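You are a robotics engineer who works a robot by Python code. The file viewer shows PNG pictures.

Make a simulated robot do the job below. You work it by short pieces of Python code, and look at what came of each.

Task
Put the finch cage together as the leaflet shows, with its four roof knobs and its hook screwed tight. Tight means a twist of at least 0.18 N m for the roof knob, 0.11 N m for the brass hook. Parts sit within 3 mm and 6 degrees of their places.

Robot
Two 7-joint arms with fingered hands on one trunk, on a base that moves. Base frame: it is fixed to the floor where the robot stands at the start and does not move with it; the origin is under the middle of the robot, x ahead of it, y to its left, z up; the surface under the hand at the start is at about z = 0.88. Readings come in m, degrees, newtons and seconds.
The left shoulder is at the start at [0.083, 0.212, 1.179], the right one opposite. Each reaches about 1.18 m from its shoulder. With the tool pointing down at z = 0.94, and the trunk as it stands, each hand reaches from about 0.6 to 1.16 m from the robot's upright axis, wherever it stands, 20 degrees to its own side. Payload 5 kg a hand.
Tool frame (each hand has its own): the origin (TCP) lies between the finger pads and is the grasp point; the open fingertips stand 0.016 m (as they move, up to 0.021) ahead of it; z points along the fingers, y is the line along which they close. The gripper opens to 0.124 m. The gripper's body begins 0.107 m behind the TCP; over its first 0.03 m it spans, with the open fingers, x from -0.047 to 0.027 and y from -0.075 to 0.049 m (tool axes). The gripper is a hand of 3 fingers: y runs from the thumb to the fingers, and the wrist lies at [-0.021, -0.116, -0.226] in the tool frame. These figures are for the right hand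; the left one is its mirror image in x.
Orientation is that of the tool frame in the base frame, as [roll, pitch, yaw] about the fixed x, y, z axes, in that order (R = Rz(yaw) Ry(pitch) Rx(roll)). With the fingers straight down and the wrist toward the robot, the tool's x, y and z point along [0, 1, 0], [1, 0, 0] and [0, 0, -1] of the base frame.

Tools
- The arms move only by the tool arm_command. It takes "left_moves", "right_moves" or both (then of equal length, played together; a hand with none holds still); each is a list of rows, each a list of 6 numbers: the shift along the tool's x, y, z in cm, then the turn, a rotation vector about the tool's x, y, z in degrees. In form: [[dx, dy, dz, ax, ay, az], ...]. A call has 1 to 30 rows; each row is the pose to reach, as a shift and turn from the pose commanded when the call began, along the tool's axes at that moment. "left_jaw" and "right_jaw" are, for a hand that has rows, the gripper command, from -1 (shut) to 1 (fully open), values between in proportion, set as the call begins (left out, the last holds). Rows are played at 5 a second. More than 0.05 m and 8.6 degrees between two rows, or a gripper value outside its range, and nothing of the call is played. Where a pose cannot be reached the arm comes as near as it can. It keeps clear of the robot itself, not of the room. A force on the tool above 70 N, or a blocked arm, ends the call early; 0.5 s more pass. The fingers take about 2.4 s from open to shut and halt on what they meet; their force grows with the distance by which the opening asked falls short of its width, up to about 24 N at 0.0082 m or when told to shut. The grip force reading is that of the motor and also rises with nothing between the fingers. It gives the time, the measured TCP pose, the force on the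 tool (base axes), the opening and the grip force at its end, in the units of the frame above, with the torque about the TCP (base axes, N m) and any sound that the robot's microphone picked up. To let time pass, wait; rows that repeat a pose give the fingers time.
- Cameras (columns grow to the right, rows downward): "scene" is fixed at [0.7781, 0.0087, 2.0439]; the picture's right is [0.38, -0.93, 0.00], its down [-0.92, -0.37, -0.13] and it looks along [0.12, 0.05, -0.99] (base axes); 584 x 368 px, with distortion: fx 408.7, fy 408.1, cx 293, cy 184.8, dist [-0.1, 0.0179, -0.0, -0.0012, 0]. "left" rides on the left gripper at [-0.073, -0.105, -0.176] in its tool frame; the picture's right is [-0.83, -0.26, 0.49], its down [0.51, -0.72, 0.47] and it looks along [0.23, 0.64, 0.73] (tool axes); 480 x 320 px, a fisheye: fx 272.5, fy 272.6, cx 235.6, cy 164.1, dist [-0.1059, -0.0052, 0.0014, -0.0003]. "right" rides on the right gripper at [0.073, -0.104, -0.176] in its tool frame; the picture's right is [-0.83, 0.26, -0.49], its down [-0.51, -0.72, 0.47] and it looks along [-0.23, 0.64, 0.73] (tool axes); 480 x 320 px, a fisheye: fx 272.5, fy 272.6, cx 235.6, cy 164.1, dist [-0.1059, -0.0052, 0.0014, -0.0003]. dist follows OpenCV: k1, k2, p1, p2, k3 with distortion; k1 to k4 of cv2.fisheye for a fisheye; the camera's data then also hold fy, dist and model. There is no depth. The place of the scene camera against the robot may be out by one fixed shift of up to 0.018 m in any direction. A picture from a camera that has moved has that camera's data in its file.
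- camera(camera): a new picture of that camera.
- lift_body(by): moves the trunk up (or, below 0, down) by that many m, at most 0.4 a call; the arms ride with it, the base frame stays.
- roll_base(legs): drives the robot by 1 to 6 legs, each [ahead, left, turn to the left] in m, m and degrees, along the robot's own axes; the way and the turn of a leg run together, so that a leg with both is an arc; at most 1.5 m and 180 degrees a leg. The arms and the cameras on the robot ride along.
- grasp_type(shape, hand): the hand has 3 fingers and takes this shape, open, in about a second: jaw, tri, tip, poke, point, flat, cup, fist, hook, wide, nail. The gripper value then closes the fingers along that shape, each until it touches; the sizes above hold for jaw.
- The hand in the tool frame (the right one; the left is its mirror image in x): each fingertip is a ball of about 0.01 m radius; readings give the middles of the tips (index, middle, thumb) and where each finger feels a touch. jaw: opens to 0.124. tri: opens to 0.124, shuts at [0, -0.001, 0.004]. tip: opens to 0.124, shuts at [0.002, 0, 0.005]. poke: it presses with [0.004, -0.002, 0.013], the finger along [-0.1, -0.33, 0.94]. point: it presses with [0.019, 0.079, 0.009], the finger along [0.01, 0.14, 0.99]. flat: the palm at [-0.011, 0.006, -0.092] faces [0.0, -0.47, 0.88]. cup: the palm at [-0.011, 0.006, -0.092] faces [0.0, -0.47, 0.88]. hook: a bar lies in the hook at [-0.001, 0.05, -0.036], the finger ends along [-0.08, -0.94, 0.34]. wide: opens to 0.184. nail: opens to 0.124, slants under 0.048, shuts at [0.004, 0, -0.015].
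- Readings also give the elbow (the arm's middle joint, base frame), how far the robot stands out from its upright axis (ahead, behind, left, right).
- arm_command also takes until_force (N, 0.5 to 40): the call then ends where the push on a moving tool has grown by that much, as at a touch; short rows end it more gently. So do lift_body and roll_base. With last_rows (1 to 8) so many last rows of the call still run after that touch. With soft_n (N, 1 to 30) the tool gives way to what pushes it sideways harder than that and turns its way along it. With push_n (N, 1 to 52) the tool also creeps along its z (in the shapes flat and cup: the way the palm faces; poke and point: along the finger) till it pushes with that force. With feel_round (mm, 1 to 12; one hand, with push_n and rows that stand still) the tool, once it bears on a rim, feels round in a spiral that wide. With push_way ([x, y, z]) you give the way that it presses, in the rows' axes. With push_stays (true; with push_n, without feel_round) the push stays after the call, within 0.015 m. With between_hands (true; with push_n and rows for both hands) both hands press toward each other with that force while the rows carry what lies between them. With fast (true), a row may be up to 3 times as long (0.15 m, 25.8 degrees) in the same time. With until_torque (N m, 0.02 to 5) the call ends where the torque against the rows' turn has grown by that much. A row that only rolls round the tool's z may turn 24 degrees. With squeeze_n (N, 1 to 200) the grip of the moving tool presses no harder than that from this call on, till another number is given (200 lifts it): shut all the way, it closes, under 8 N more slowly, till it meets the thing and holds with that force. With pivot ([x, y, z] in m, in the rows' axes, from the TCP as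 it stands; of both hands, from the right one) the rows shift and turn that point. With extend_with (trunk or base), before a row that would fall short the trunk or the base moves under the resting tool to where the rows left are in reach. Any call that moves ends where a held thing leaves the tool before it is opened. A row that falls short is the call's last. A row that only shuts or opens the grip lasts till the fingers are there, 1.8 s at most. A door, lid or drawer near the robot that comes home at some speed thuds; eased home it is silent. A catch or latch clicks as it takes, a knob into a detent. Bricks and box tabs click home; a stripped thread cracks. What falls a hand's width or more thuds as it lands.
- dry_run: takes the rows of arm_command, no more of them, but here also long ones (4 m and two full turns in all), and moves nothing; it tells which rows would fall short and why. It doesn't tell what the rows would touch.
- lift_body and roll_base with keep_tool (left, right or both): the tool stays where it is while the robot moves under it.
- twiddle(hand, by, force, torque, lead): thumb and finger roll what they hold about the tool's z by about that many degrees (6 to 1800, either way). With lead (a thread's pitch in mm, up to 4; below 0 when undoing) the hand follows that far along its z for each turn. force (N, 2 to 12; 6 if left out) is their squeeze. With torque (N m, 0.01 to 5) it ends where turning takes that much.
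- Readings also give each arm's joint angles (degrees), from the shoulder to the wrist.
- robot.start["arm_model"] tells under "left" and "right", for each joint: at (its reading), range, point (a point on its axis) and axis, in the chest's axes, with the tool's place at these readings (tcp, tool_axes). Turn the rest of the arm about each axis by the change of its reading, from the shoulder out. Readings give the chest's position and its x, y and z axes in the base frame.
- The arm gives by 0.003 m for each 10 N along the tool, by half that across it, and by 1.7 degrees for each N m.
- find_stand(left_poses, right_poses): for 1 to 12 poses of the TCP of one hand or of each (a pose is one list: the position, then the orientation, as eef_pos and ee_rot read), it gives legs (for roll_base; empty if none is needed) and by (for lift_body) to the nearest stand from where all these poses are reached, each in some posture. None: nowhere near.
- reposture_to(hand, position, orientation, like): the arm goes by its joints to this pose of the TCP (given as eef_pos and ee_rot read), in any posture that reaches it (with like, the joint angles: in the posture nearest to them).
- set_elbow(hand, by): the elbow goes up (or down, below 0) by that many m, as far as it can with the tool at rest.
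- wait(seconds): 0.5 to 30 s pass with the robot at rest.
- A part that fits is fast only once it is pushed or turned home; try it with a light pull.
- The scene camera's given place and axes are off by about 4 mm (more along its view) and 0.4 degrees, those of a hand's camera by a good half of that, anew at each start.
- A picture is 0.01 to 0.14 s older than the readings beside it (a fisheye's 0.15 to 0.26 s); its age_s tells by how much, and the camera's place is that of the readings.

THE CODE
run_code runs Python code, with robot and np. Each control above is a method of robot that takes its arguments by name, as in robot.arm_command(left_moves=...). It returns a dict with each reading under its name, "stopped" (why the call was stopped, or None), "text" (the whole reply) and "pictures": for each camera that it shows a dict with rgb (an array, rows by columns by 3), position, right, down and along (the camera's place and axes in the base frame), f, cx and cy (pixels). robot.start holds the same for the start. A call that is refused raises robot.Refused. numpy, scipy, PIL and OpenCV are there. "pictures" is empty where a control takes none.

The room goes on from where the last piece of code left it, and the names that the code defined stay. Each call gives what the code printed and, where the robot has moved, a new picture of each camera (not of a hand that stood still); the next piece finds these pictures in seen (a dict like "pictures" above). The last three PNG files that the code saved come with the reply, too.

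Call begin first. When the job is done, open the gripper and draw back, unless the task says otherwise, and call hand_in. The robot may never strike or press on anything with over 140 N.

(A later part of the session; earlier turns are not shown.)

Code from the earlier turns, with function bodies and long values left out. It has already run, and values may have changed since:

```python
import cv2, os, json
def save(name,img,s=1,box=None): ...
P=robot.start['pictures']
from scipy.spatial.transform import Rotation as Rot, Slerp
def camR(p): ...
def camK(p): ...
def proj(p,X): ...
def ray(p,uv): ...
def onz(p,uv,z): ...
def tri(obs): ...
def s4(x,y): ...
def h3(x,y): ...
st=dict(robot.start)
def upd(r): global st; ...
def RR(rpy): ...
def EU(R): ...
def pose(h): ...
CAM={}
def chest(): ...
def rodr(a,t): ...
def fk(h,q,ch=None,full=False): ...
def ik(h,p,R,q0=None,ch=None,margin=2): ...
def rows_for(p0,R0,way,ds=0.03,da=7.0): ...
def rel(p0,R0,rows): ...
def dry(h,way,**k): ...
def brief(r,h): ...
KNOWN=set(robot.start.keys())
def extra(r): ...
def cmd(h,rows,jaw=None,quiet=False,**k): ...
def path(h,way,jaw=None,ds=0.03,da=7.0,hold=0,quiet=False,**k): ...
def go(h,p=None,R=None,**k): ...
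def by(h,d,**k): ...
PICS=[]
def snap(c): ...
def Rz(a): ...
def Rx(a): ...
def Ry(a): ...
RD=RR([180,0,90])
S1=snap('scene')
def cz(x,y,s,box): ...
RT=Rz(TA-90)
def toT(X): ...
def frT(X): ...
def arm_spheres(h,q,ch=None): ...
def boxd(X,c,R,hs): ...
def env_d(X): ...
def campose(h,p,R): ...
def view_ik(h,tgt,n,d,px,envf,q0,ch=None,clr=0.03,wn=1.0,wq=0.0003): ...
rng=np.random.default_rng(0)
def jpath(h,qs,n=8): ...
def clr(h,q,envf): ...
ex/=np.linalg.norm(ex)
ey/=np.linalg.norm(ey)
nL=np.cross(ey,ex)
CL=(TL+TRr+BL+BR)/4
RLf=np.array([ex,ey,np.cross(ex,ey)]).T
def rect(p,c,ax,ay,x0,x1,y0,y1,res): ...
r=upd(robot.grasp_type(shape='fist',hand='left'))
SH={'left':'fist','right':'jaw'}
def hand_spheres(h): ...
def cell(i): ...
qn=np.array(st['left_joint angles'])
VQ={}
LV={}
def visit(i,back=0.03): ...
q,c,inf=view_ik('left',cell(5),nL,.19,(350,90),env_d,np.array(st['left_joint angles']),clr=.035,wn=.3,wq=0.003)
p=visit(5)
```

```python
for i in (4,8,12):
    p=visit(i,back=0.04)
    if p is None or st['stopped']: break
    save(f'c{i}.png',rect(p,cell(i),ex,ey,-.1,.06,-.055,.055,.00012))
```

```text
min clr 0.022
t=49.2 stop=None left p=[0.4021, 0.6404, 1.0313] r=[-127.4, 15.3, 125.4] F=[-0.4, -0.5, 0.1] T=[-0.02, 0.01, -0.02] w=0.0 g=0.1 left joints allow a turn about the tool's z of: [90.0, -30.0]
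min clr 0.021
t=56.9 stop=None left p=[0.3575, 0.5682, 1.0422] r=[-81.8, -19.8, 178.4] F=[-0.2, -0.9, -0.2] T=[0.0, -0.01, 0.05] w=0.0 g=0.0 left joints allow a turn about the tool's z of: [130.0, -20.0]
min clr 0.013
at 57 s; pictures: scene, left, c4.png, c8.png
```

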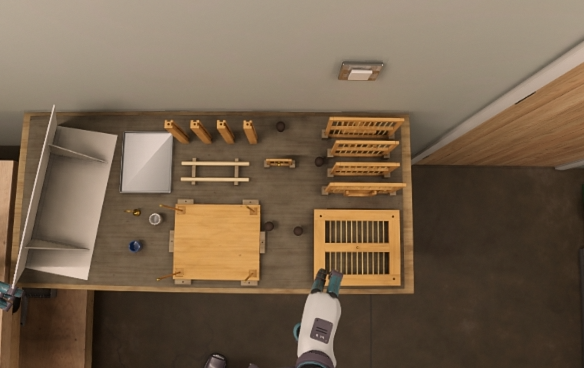

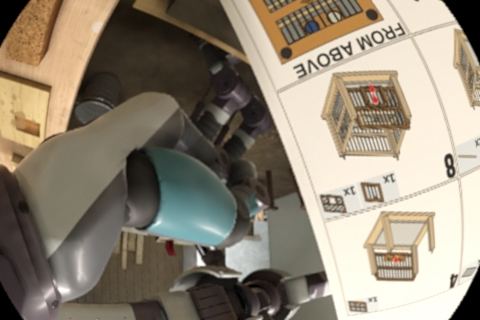

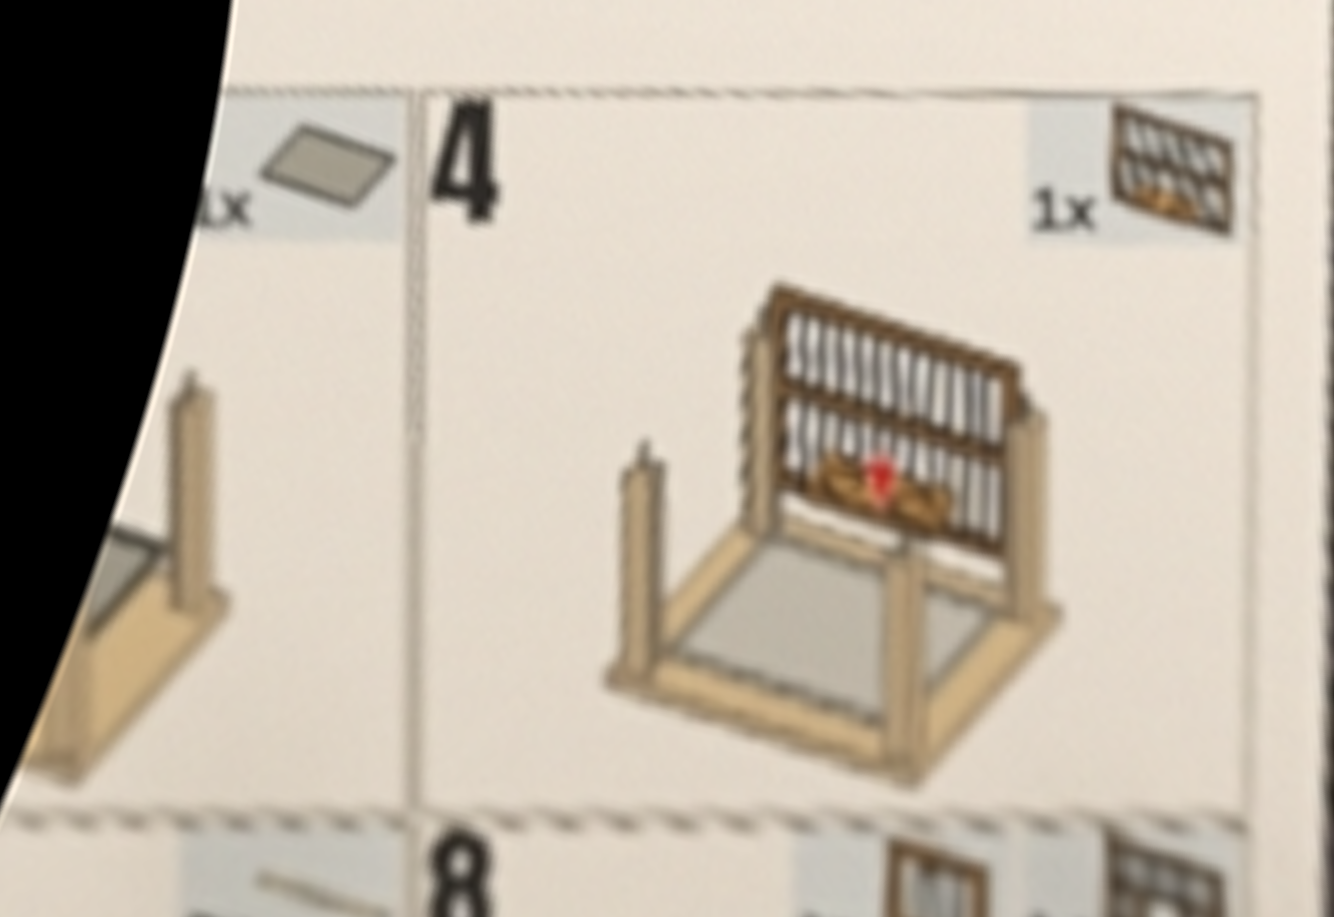

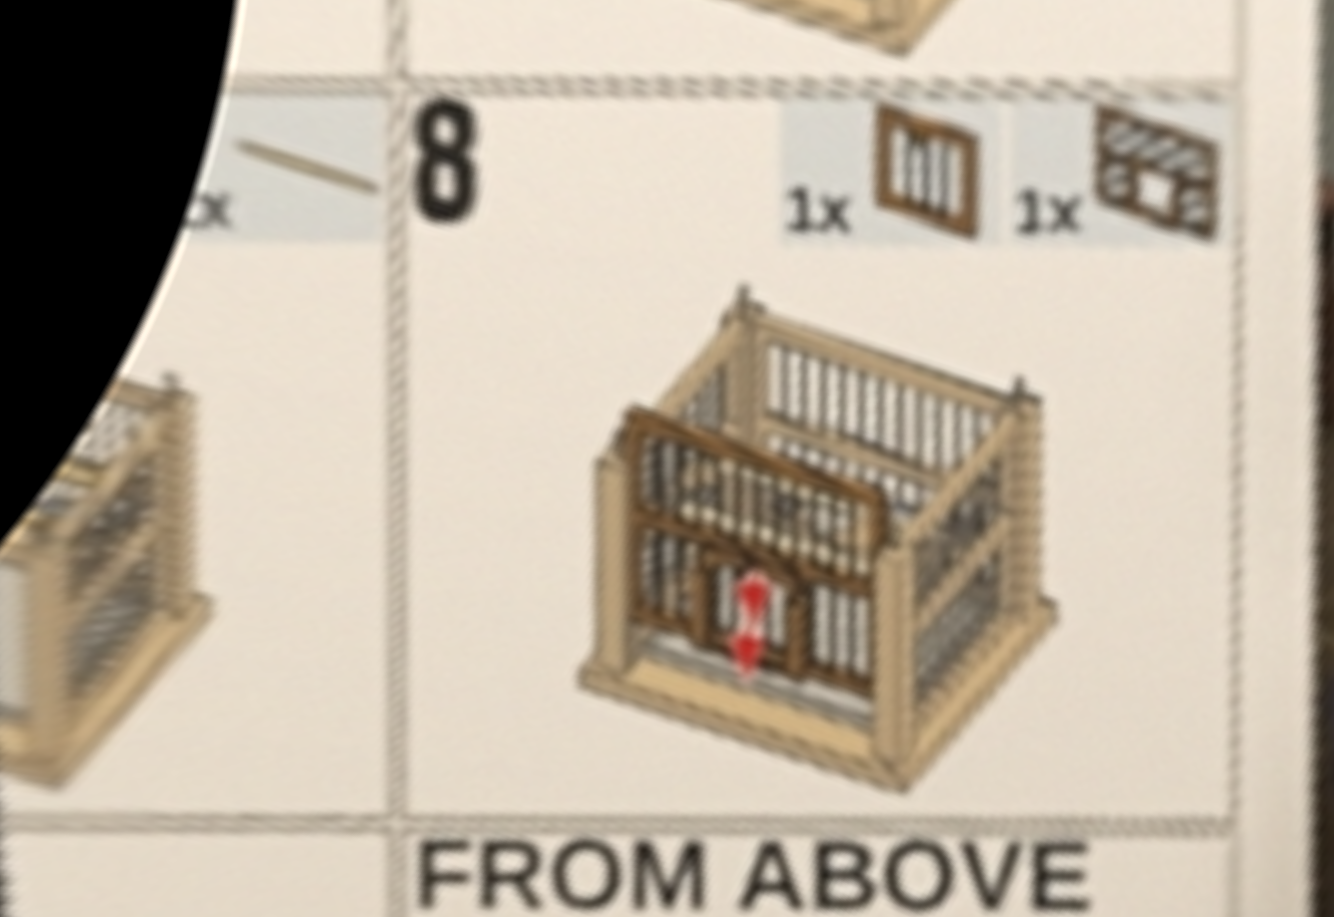

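```python
q,c,inf=view_ik('left',cell(12),nL,.17,(365,110),env_d,np.array(st['left_joint angles']),clr=.035,wn=.4,wq=0.003); print(q,inf); VQ[12]=q
p=visit(12,back=0.01)
if p is not None:
    save('c12.png',rect(p,cell(12),ex,ey,-.06,.06,-.055,.055,.00011))
save('c11.png',rect(LV[7],cell(11),ex,ey,-.06,.06,-.055,.055,.00011))
save('c3.png',rect(LV[7],cell(3),ex,ey,-.06,.06,-.055,.055,.00014))
```

```text
[  92.9262  107.8292  -83.2728   88.073   148.6675 -109.       77.9537] {'d': np.float64(0.178), 'obl': 5, 'px': array([378., 106.]), 'clr': np.float64(0.034), 'p': array([0.3377, 0.6234, 0.9902]), 'rpy': array([-83., -22., 177.])}
min clr 0.024
t=61.8 stop=None left p=[0.3382, 0.6234, 0.9883] r=[-83.3, -22.2, 176.8] F=[0.0, -0.5, -0.5] T=[0.01, -0.04, -0.01] w=0.0 g=0.2 left joints allow a turn about the tool's z of: [130.0, -10.0]
at 62 s; pictures: scene, left, c12.png, c11.png, c3.png
```

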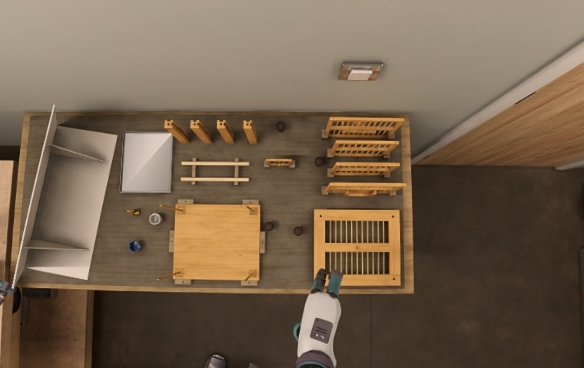

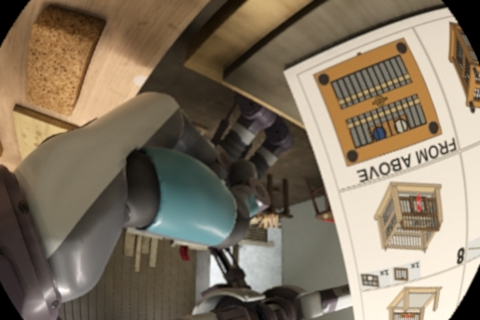

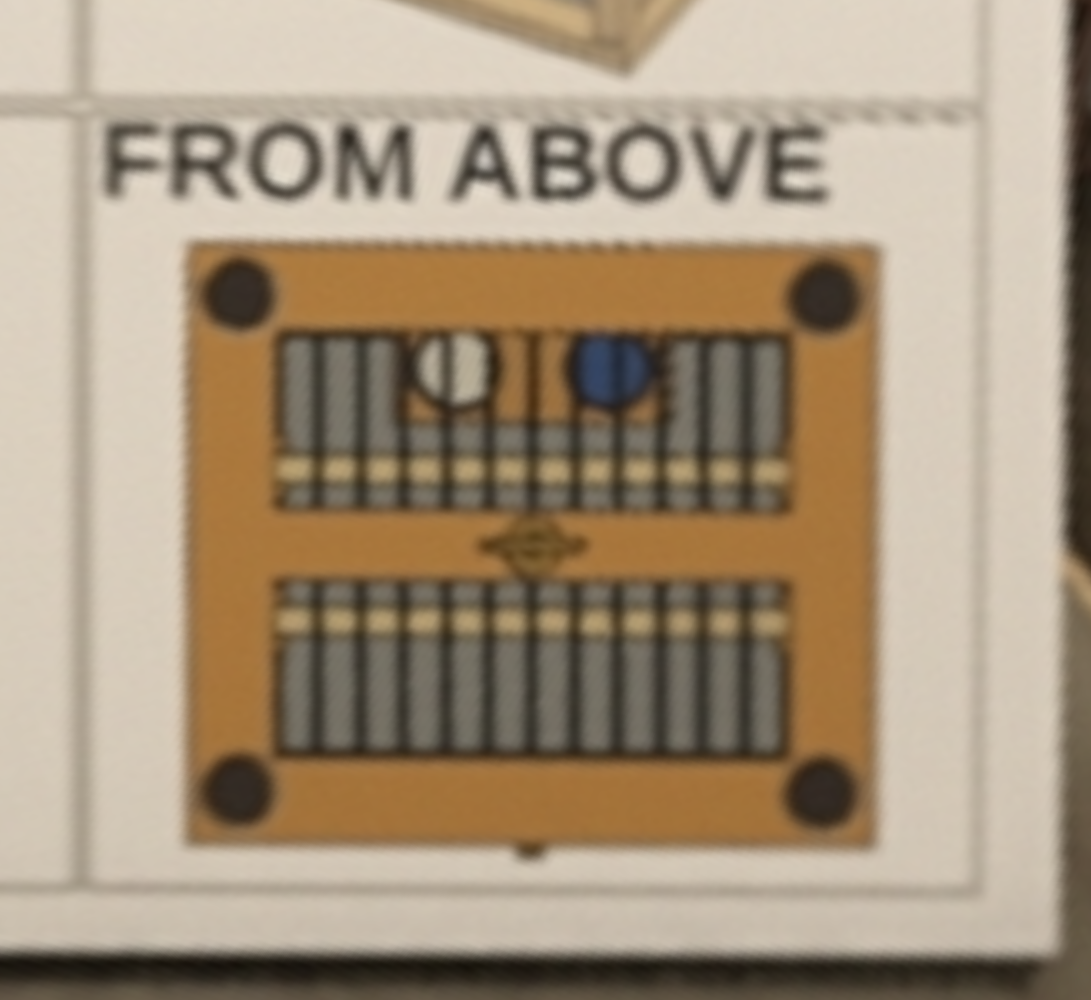

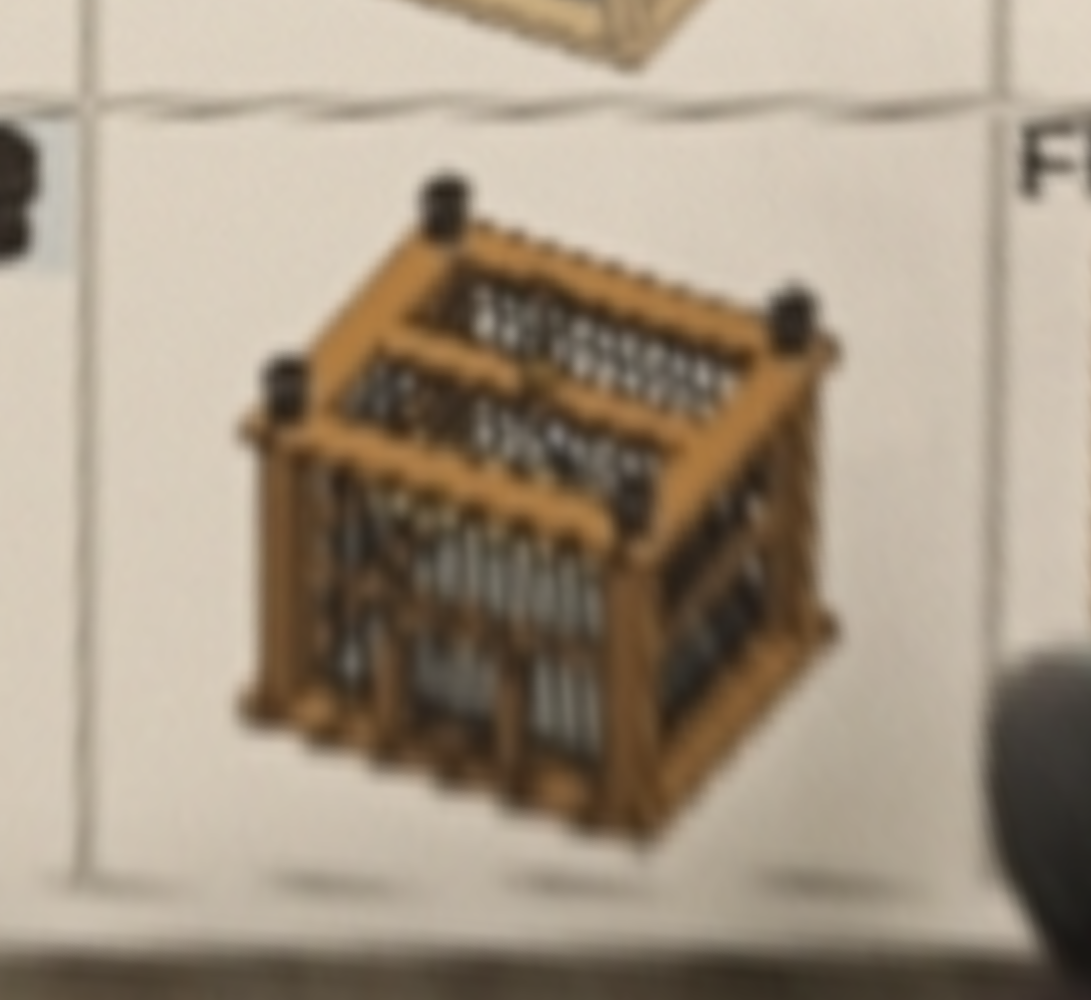

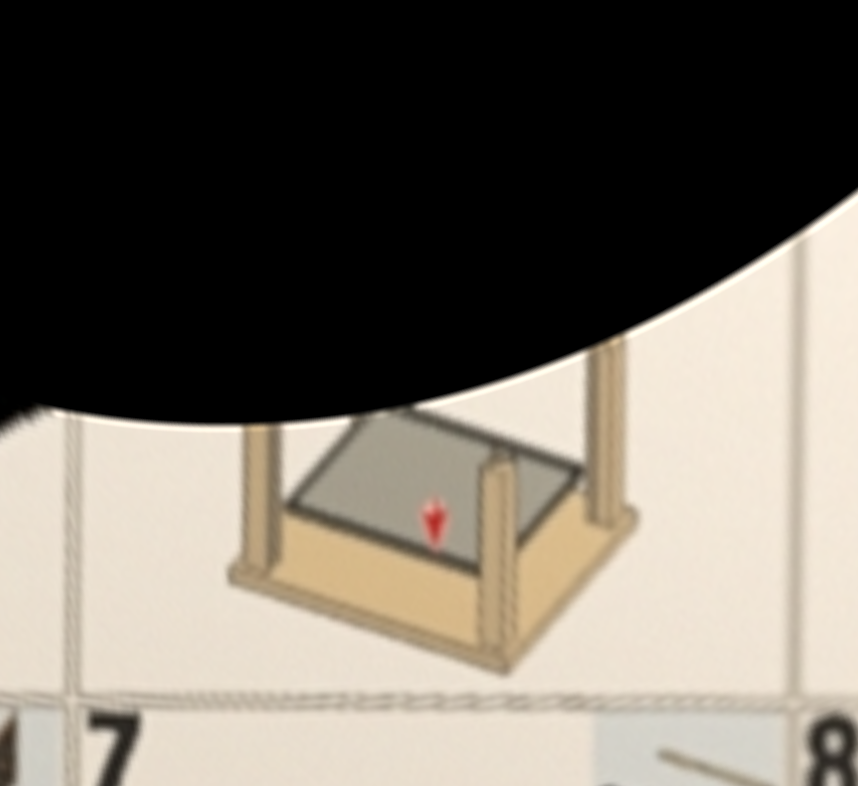

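```python
def chk(h,way,envf,q=None,verbose=False):
    p0,R0=pose(h); q=np.array(st[h+'_joint angles']) if q is None else q; m=(1,0); em=0
    for pp,RRr in rows_for(p0,R0,way):
        q,ep,er=ik(h,pp,RRr,q); c=clr(h,q,envf); m=min(m,c); em=max(em,ep,er)
        if verbose: print(q.round(),pp,round(ep,1),round(er,1),c)
    return m,round(em,1),q.round()
p0,R0=pose('left')
way=[(p0+[-.03,.06,.04],R0),fk('left',[140,100,-90,75,110,-105,30]),fk('left',[160,86,-88,86,87,-110,24]),(np.array([.55,.45,1.33]),RD@Rx(20))]
print([w[0] for w in way]); m=chk('left',way,env_d); print(m)
if m[0][0]>0.02:
    r=path('left',way); print(st['left_joint angles'],st['left_elbow'])
```

```text
[array([0.3082, 0.6834, 1.0283]), array([0.4377, 0.7628, 1.0798]), array([0.5313, 0.6961, 1.2637]), array([0.55, 0.45, 1.33])]
((np.float64(0.05), 2), np.float64(0.0), array([ 32., 124.,  24., 100., 122., -88.,  21.]))
t=70.0 stop=None left p=[0.5498, 0.4484, 1.3288] r=[-160.2, 0.1, 90.1] F=[-0.8, 0.0, 0.5] T=[0.0, -0.03, -0.01] w=0.0 g=0.1 left joints allow a turn about the tool's z of: [90.0, -10.0]
[157.1, 70.9, -80.6, 100.0, 101.5, -115.0, 32.2] [0.2333, 0.6542, 1.2902]
at 70 s; pictures: scene, left
```

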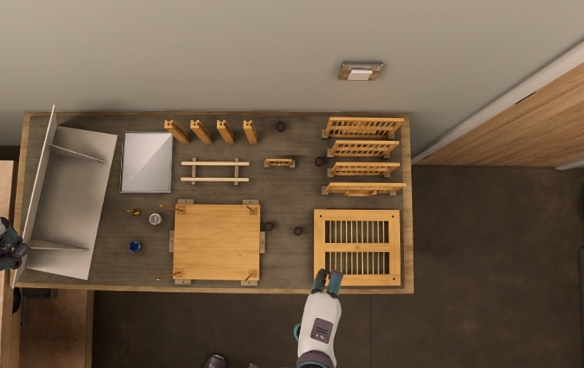

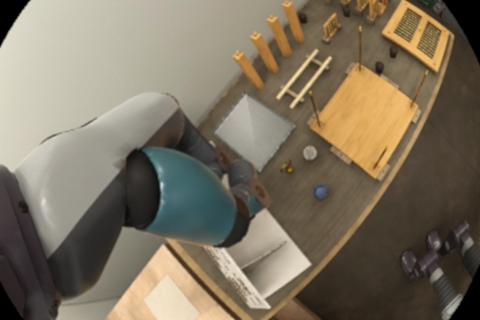

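```python
for p in PICS:
    if p['cam']=='left':
        print(p['id'],p['tR'].T@(p['position']-p['tp'])*1000, np.degrees(Rot.from_matrix((p['tR']@CAM['left'][1]).T@camR(p)).as_rotvec()))
for i in range(4):
    r=upd(robot.wait(seconds=0.5)); p=snap('left'); print(r['left_eef_pos'],r['left_ee_rot'],p['position'],p['along'],r['right_eef_pos'],r['left_wrist_force'],r['left_ft_torque'],r['chest position'])
print(r['text'])
print(robot.camera(camera='left').keys())
```

```text
0 [ -72.7625 -104.429  -175.1085] [-0.0768 -0.0029  0.0323]
2 [ -71.8217 -105.7314 -176.6369] [0.023  0.0329 0.1701]
3 [ -72.0569 -105.4582 -176.834 ] [ 0.1536  0.1718 -0.0891]
4 [ -72.8048 -103.8397 -175.5633] [ 0.103   0.0412 -0.0528]
5 [ -71.4151 -104.4224 -174.9447] [-0.0055  0.0037 -0.0294]
6 [ -70.9792 -105.3863 -174.5846] [ 0.1655  0.018  -0.0332]
7 [ -73.1949 -103.5765 -175.3344] [ 0.1063 -0.1127 -0.0719]
8 [ -74.5199 -103.9672 -176.442 ] [-0.0943 -0.0049  0.0262]
9 [ -71.5313 -104.5939 -175.4421] [-0.002   0.1144 -0.0488]
[0.5497, 0.4489, 1.3287] [-160.2, 0.1, 90.1] [0.5101 0.3746 1.5299] [ 0.3562  0.23   -0.9057] [0.6542, -0.1013, 1.154] [-0.3, -0.2, -0.7] [0.02, -0.01, -0.01] [0.0659, 0.0005, 1.1853]
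[0.549, 0.4482, 1.328] [-160.2, 0.1, 90.1] [0.5098 0.3757 1.5294] [ 0.3552  0.2297 -0.9062] [0.6542, -0.1012, 1.154] [0.5, -0.8, 1.0] [-0.02, 0.02, 0.02] [0.0659, 0.0006, 1.1854]
[0.549, 0.4482, 1.328] [-160.2, 0.1, 90.1] [0.5098 0.3757 1.5294] [ 0.3552  0.2297 -0.9062] [0.6542, -0.1012, 1.154] [-0.3, 0.2, 0.0] [-0.04, 0.03, 0.01] [0.0659, 0.0006, 1.1854]
[0.549, 0.4482, 1.328] [-160.2, 0.1, 90.1] [0.5098 0.3757 1.5294] [ 0.3552  0.2297 -0.9061] [0.6542, -0.1012, 1.154] [0.8, 0.5, 0.0] [0.02, 0.02, -0.01] [0.0659, 0.0006, 1.1854]
time: 72.0
left_eef_pos: [0.549, 0.4482, 1.328]
left_ee_rot: [-160.2, 0.1, 90.1]
left_wrist_force: [0.8, 0.5, 0.0]
left_mean force: [0.19, -0.24, 0.2]
left_ft_torque: [0.02, 0.02, -0.01]
left_gripper_width: 0.0
left_grip_force: 0.0
left_shape: fist
left_fingertips: [[-0.008, -0.0058, -0.0693], [0.0145, -0.0098, -0.0699], [-0.027, 0.0203, -0.0232]]
left_joint angles: [157.1, 70.9, -80.6, 100.0, 101.5, -115.0, 32.2]
left_elbow: [0.2333, 0.6542, 1.2902]
right_eef_pos: [0.6542, -0.1012, 1.154]
right_ee_rot: [-179.9, 0.0, 90.0]
right_wrist_force: [-0.3, -0.1, -0.4]
right_mean force: [0.32, -0.17, 0.23]
right_ft_torque: [0.03, -0.02, 0.01]
right_gripper_width: 0.1237
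right_grip_force: 0.1
right_shape: jaw
right_fingertips: [[0.009, 0.0707, 0.0044], [-0.0163, 0.0722, 0.0045], [-0.0009, -0.0718, 0.0019]]
right_joint angles: [110.3, 36.9, -47.4, 122.6, 61.2, -115.1, 64.8]
right_elbow: [0.4787, -0.4783, 1.1204]
trunk travel left (down, up): [-0.369, 0.195]
robot x, y, heading: [-0.0021, 0.0, 0.3]
stands out: [0.749, 0.28, 0.733, 0.57]
chest position: [0.0659, 0.0006, 1.1854]
chest axes: [[0.8521, 0.0, -0.5234], [0.0, 1.0, 0.0], [0.5234, 0.0, 0.8521]]
dict_keys(['stopped', 'text', 'taken', 'pictures'])
at 72 s; pictures: scene
```

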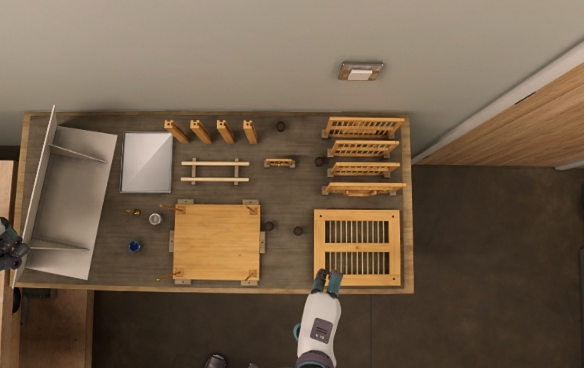

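```python
r=upd(robot.grasp_type(shape='jaw',hand='left')); SH['left']='jaw'
r=go('left',[0.66,0.25,1.28],RD@Rx(20))
r=upd(robot.lift_body(by=0.09)); print(r['stopped'],r['chest position'],r['chest axes'],r['left_eef_pos'],r['right_eef_pos'],extra(r))
r=upd(robot.lift_body(by=0.08)); print(r['stopped'],r['chest position'],r['chest axes'],r['left_eef_pos'],r['right_eef_pos'],extra(r))
r=upd(robot.roll_base(legs=[[0,0,21.5]])); print(r['text'])
```

```text
t=75.3 stop=None left p=[0.6593, 0.2501, 1.2817] r=[-159.8, -0.2, 89.9] F=[-0.4, 0.5, 0.3] T=[-0.03, -0.01, -0.02] w=0.115 g=0.0 left joints allow a turn about the tool's z of: [120.0, -50.0]
None [0.0484, -0.0006, 1.2739] [[0.9069, -0.0001, -0.4213], [0.0001, 1.0, 0.0], [0.4213, 0.0, 0.9069]] [0.6623, 0.2498, 1.3693] [0.6546, -0.1008, 1.2428] 
None [0.0082, -0.0011, 1.3597] [[0.9752, 0.0, -0.2212], [0.0001, 1.0, 0.0002], [0.2212, -0.0002, 0.9752]] [0.6634, 0.2511, 1.4485] [0.6548, -0.1009, 1.3208] 
time: 80.7
left_eef_pos: [0.5233, 0.4753, 1.4512]
left_ee_rot: [-159.8, -0.1, 111.2]
left_wrist_force: [-0.1, 0.1, 0.9]
left_ft_torque: [0.0, -0.04, -0.01]
left_gripper_width: 0.115
left_grip_force: 0.1
left_shape: jaw
left_fingertips: [[-0.0091, 0.0708, 0.0039], [0.0163, 0.0711, 0.0052], [0.0004, -0.0737, 0.0025]]
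left_joint angles: [112.4, 44.1, -59.9, 90.4, 84.5, -115.2, 43.6]
left_elbow: [0.166, 0.6255, 1.4368]
right_eef_pos: [0.6447, 0.1437, 1.3244]
right_ee_rot: [-180.0, 0.2, 111.3]
right_wrist_force: [-0.4, 1.2, 1.0]
right_ft_torque: [-0.04, -0.02, 0.0]
right_gripper_width: 0.1238
right_grip_force: 0.1
right_shape: jaw
right_fingertips: [[0.009, 0.0707, 0.0044], [-0.0163, 0.0722, 0.0045], [-0.0009, -0.0718, 0.0019]]
right_joint angles: [86.3, 31.9, -42.9, 115.2, 52.3, -115.1, 55.6]
right_elbow: [0.5685, -0.2586, 1.2614]
trunk travel left (down, up): [-0.538, 0.025]
robot x, y, heading: [0.0023, 0.0, 21.3]
stands out: [0.767, 0.26, 0.619, 0.536]
chest position: [0.0055, 0.0035, 1.3596]
chest axes: [[0.9089, 0.3551, -0.2185], [-0.3641, 0.9314, -0.0008], [0.2033, 0.0803, 0.9758]]
at 81 s; pictures: scene, right, left
```

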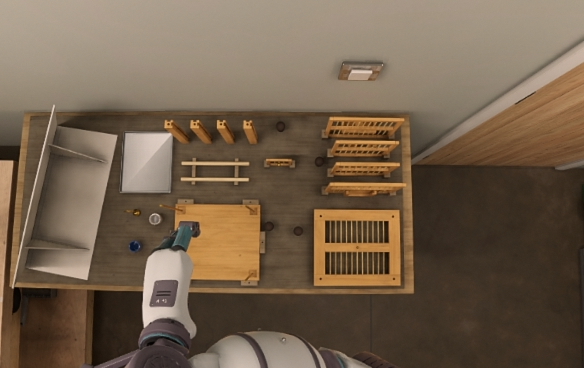

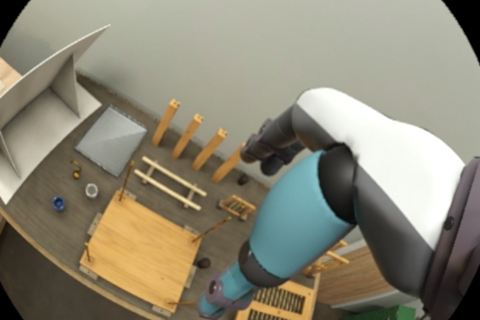

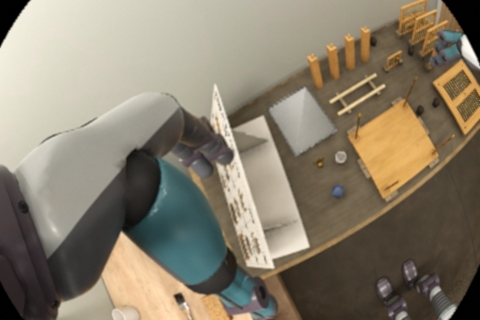

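```python
def pose(h): return toT(st[h+'_eef_pos']),RT.T@RR(st[h+'_ee_rot'])
def chest(): 
    A=np.array(st['chest axes'],float).T; U,_,Vt=np.linalg.svd(A)
    return toT(st['chest position']),RT.T@U@Vt
def picT(p):
    q=dict(p)
    for k in('position','right','down','along'): q[k]=toT(p[k])
    if 'tp' in p: q['tp']=toT(p['tp']); q['tR']=RT.T@p['tR']
    return q
OLD=[picT(p) for p in PICS]; PICS=[]
S0=picT(P['scene']); S1=picT(S1); PT={c:picT(P[c]) for c in P}
CLt=toT(CL); RLt=RT.T@RLf
RD=np.array([[-1,0,0],[0,1,0],[0,0,-1.]])
def TO(yaw=0,pitch=0,roll=0): return Rz(yaw)@RD@Rx(-pitch)@Ry(roll)   # pitch>0: fingers point away from the wrist side
def ypr(R):
    a=Rot.from_matrix(R@RD.T).as_euler('ZXY',degrees=True); return a.round(2)
def F(h): return toT(st.get(h+'_wrist_force'))
def brief(r,h):
    p,R=pose(h)
    return f"t={r['time']} stop={r['stopped']} {h[0]} p={p.round(4)} ypr={ypr(R)} F={toT(r[h+'_wrist_force']).round(1)} T={toT(r[h+'_ft_torque']).round(2)} w={r[h+'_gripper_width']} g={r[h+'_grip_force']}"
def extra(r):
    out=[]
    for line in r['text'].split('\n'):
        k=line.split(':')[0]
        if k not in KNOWN and line.strip() and 'joints allow a turn' not in k: out.append(line)
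    return ' | '.join(out)
def snap(c):
    r=robot.camera(camera=c); p=picT(r['pictures'][c]); p['cam']=c
    if c!='scene': p['tp'],p['tR']=pose(c); p['q']=list(st[c+'_joint angles']); p['fk']=fk(c,p['q']); p['tips']=st[c+'_fingertips']
    p['id']=len(PICS); p['t']=st['time']; PICS.append(p); return p
BOX={}
def env_d(X):
    d=[boxd(X,CLt,RLt,np.array([.22,.16,.006])),boxd(X,np.array([.12,.85,.44]),np.eye(3),np.array([.66,.29,.44])),1.09-X[:,1]]
    for k,(lo,hi) in BOX.items():
        lo=np.array(lo);hi=np.array(hi); d.append(boxd(X,(lo+hi)/2,np.eye(3),(hi-lo)/2))
    return np.min(d,axis=0)
BOX['cage']=([-.03,.61,.88],[.195,.795,1.095]); BOX['posts']=([-.03,.98,.88],[.2,1.01,1.065]); BOX['panels']=([.37,.83,.88],[.59,1.03,1.065])
print(ypr(TO(10,20,5)),pose('left'),pose('right'),chest())
def campose(h,p,R):
    return dict(P[h],position=p+R@CAM[h][0],right=R@CAM[h][1][:,0],down=R@CAM[h][1][:,1],along=R@CAM[h][1][:,2],rgb=None)
PX={'left':(345,150),'right':(130,150)}
def lookpose(h,tgt,d,R,px=None):
    rc=camR(P[h]).T@ray(P[h],PX[h] if px is None else px); w=R@CAM[h][1]@rc
    return np.array(tgt)-d*w-R@CAM[h][0],R
for h in PX:
    rc=camR(P[h]).T@ray(P[h],PX[h]); print(h,CAM[h][1]@rc, TO(0,0)@CAM[h][1]@rc)
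```

```text
[10. 20.  5.] (array([-0.2423,  0.6641,  1.4512]), array([[-0.9998,  0.0158, -0.0077],
       [ 0.0175,  0.9384, -0.3452],
       [ 0.0017, -0.3453, -0.9385]])) (array([0.1105, 0.6512, 1.3244]), array([[-0.9999,  0.0157,  0.0035],
       [ 0.0157,  0.9999, -0.0001],
       [-0.0035, -0.    , -1.    ]])) (array([-0.0012,  0.0064,  1.3596]), array([[ 0.0146, -0.9999,  0.0025],
       [ 0.9757,  0.0148,  0.2185],
       [-0.2185, -0.0008,  0.9758]]))
left [-0.1424  0.5198  0.8423] [ 0.1424  0.5198 -0.8423]
right [0.1296 0.5282 0.8392] [-0.1296  0.5282 -0.8392]
at 81 s; pictures: none, as the robot has not moved
```

```python
def drys(h,way):
    p0,R0=pose(h); return robot.dry_run(**{h+'_moves':rel(p0,R0,[(np.array(a,float),b) for a,b in way])})['text'].split('\n')
def safe(h,way,minclr=0.02,**k):
    way=[(np.array(a,float),b) for a,b in way]
    m,em,q=chk(h,way,env_d)
    if m[0]<minclr: print('NOT SAFE',m,em,q); return None
    r=path(h,way,**k); c=clr(h,st[h+'_joint angles'],env_d)
    if not k.get('quiet'): print('   clr plan',m,'now',c,'q',st[h+'_joint angles'])
    return r
safe('right',[([.42,.62,1.28],TO(0,15))])
SV={'left':[([-.12,.66,1.22],TO(0,0)),([-.10,.80,1.17],TO(-20,0)),([-.02,.88,1.15],TO(0,-10)),([.06,.86,1.16],TO(-40,0)),([.10,.74,1.17],TO(-60,5)),([.05,.64,1.17],TO(-20,-10)),([.02,.58,1.17],TO(20,10)),([-.14,.62,1.05],TO(-10,0))]}
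q=np.array(st['left_joint angles'])
for p,R in SV['left']:
    q,ep,er=ik('left',np.array(p),R,q); print(q.round(),round(ep,1),round(er,1),clr('left',q,env_d))
print(drys('left',SV['left']))
```

```text
t=85.5 stop=None r p=[0.421  0.6213 1.2793] ypr=[ 0.1 15.2 -0. ] F=[-0.2 -0.7  0.5] T=[ 0.02 -0.03 -0.01] w=0.1238 g=0.1 
   clr plan (np.float64(0.197), 1) now (np.float64(0.255), 0) q [68.0, 81.7, -37.4, 123.8, 63.1, -67.1, 41.5]
[ 93.  47. -66. 119.  57. -94.  66.] 0.0 0.0 (np.float64(0.138), 0)
[ 90.  39. -67.  95.  61. -74.  34.] 0.0 0.0 (np.float64(0.098), 0)
[ 95.  20. -71.  70.  58. -84.  47.] 0.0 0.0 (np.float64(0.054), 1)
[ 91.  20. -67.  74.  67. -69.  11.] 0.0 0.0 (np.float64(0.051), 1)
[ 87.  26. -65.  93.  75. -67.   2.] 0.0 0.0 (np.float64(0.054), 1)
[ 90.  28. -68. 109.  62. -94.  55.] 0.0 0.0 (np.float64(0.046), 0)
[ 103.   27.  -88.  127.   48. -113.  111.] 0.0 0.0 (np.float64(0.07), 0)
[ 96.  56. -94. 125.  48. -69.  69.] 0.0 0.0 (np.float64(0.071), 2)
['every row is in reach', 'left fingertips at the last pose, as now bent (base frame): [[0.592, 0.37, 1.047], [0.586, 0.394, 1.046], [0.449, 0.348, 1.049]]']
at 88 s; pictures: scene, right
```

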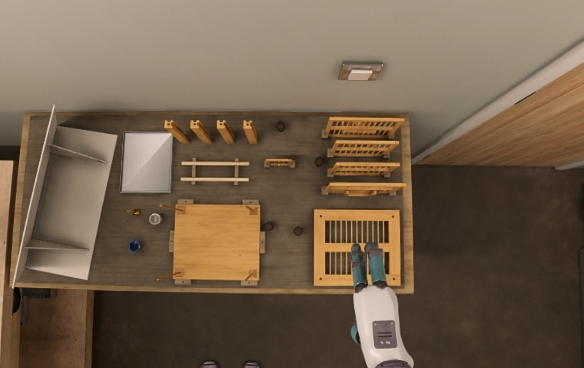

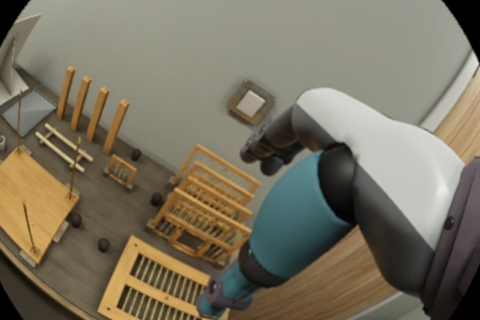

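```python
def settle(t=0.5): return upd(robot.wait(seconds=t))
def look(h):
    settle(); return snap(h)
def sheet(name,ps,s=1.6,cols=3,box=None):
    ims=[]
    for p in ps:
        im=p['rgb'] if box is None else p['rgb'][box[1]:box[3],box[0]:box[2]]
        im=cv2.resize(im,None,fx=s,fy=s,interpolation=cv2.INTER_CUBIC).copy(); cv2.putText(im,str(p['id']),(8,28),0,1,(255,0,0),2); ims.append(im)
    while len(ims)%cols: ims.append(np.zeros_like(ims[0]))
    save(name,np.vstack([np.hstack(ims[i:i+cols]) for i in range(0,len(ims),cols)]))
ps=[]
for k,(p,R) in enumerate(SV['left']):
    way=[(p,R)] if k<7 else [([-.14,.6,1.17],R),(p,R)]
    if safe('left',way,quiet=True) is None: break
    ps.append(look('left')); print(ps[-1]['id'],pose('left')[0]-p,st['left_joint angles'],chest()[0])
sheet('a.png',ps,1.6,4,(200,0,480,320))
```

```text
0 [ 0.0014 -0.0016 -0.0006] [101.6, 48.6, -77.3, 119.3, 60.6, -88.2, 69.1] [0.0005 0.0074 1.3609]
1 [-0.0018  0.0014  0.0005] [97.7, 41.2, -78.2, 95.3, 65.4, -68.5, 37.2] [0.0005 0.0056 1.3604]
2 [ 0.0022  0.0005 -0.0005] [100.6, 21.6, -81.5, 70.0, 65.2, -78.6, 49.4] [0.0004 0.0073 1.3601]
3 [-0.0025 -0.0017  0.0009] [97.1, 22.3, -76.7, 74.6, 73.6, -63.3, 13.5] [0.0002 0.0071 1.3601]
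4 [0.     0.0003 0.001 ] [93.9, 28.0, -74.3, 92.4, 80.0, -59.9, 3.9] [0.0003 0.0044 1.3606]
5 [ 0.0005 -0.     -0.0001] [99.9, 30.6, -80.0, 109.2, 67.8, -84.7, 58.4] [0.0003 0.0045 1.3608]
6 [-0.0004  0.0004 -0.0005] [107.0, 26.8, -92.2, 126.5, 50.6, -109.8, 113.5] [0.0005 0.0044 1.3606]
7 [-0.0008 -0.0018 -0.001 ] [99.0, 55.8, -97.1, 125.0, 48.4, -67.2, 70.1] [-0.0009  0.006   1.361 ]
at 118 s; pictures: scene, left, a.png
```

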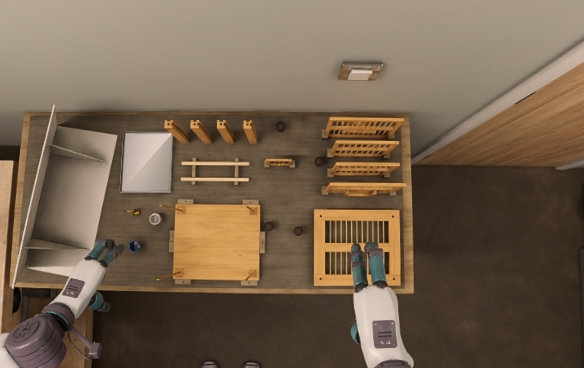

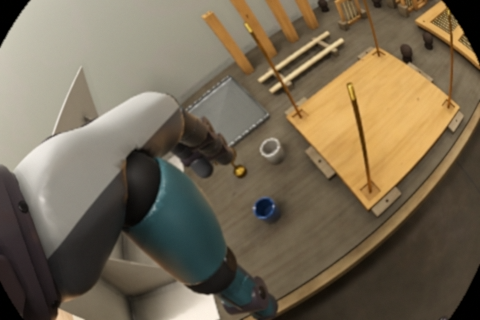

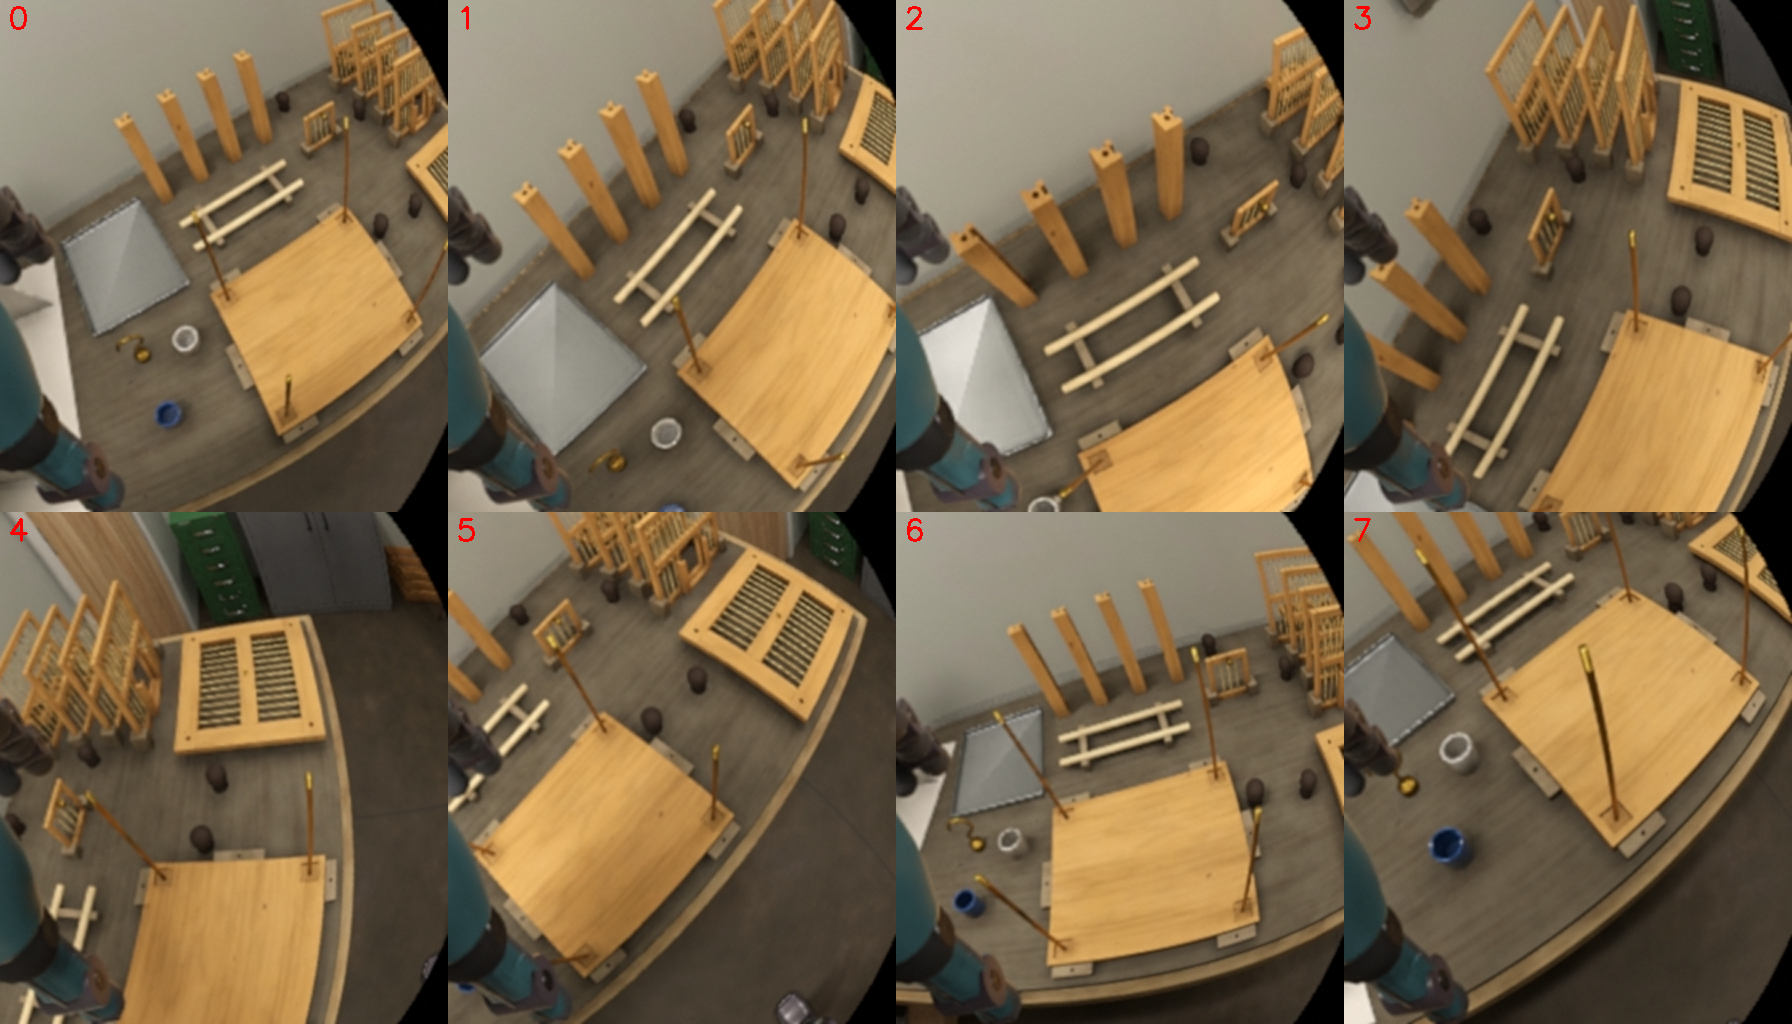

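```python
safe('left',[([-.14,.6,1.2],TO(-10,0)),([-.25,.6,1.28],TO(0,15))],quiet=True)
SV['right']=[([.50,.62,1.12],TO(0,0)),([.55,.80,1.15],TO(0,-10)),([.56,.90,1.14],TO(20,-15)),([.36,.86,1.15],TO(0,-5)),([.22,.88,1.15],TO(20,-5)),([.16,.76,1.17],TO(50,0)),([.2,.66,1.17],TO(10,-10)),([.12,.62,1.17],TO(-20,5)),([.33,.70,1.12],TO(-40,5))]
q=np.array(st['right_joint angles'])
for p,R in SV['right']:
    q,ep,er=ik('right',np.array(p),R,q); print(q.round(),round(ep,1),round(er,1),clr('right',q,env_d))
d=drys('right',SV['right']); print(d[:-1])
if 'every row' in d[0]:
    ps=[]
    for k,(p,R) in enumerate(SV['right']):
        if safe('right',[(p,R)],quiet=True) is None: break
        ps.append(look('right')); print(ps[-1]['id'],pose('right')[0]-p,st['right_joint angles'])
    sheet('a.png',ps,1.3,5,(0,0,280,320))
```

```text
[ 59.  83. -45. 112.  69. -61.  30.] 0.0 0.0 (np.float64(0.135), 0)
[ 82.  56. -51.  71.  68. -80.   8.] 0.0 0.0 (np.float64(0.056), 0)
[ 99.  31. -53.  18.  68. -80. -38.] 0.0 0.0 (np.float64(0.04), 0)
[ 80.  43. -48.  78.  54. -82.  23.] 0.0 0.0 (np.float64(0.062), 0)
[ 83.  33. -50.  74.  59. -80.   9.] 0.0 0.0 (np.float64(0.066), 1)
[ 76.  39. -45.  94.  75. -80.  -8.] 0.0 0.0 (np.float64(0.059), 0)
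[ 74.  45. -45. 113.  60. -99.  40.] 0.0 0.0 (np.float64(0.046), 0)
[  81.   39.  -61.  127.   39. -113.   83.] 0.0 0.0 (np.float64(0.064), 0)
[  76.   54.  -59.  114.   36. -103.   83.] 0.0 0.0 (np.float64(0.078), 1)
['every row is in reach']
8 [ 0.0009 -0.0013 -0.0007] [57.8, 83.0, -43.1, 112.5, 68.5, -61.4, 30.4]
9 [-0.0019  0.0005 -0.0019] [79.6, 54.4, -46.3, 70.8, 65.6, -81.8, 6.6]
10 [-0.0001  0.0011 -0.0001] [99.0, 30.9, -51.2, 18.1, 66.9, -80.0, -37.4]
11 [ 0.0009 -0.0015  0.0015] [81.5, 43.4, -49.8, 77.9, 56.4, -80.8, 22.7]
12 [0.0016 0.0004 0.0008] [84.4, 33.4, -52.9, 74.1, 60.9, -78.7, 10.2]
13 [-0.0023 -0.0003  0.0009] [78.5, 40.0, -48.8, 93.6, 76.2, -78.6, -7.2]
14 [ 0.0004  0.0007 -0.0014] [77.1, 47.7, -50.0, 112.8, 62.2, -94.7, 41.1]
15 [ 0.0002 -0.0001 -0.0012] [82.3, 39.8, -63.0, 126.7, 39.8, -112.5, 84.6]
16 [-0.0008 -0.0004  0.0005] [83.5, 55.9, -68.8, 113.9, 39.9, -99.8, 87.0]
at 155 s; pictures: scene, right, left, a.png
```

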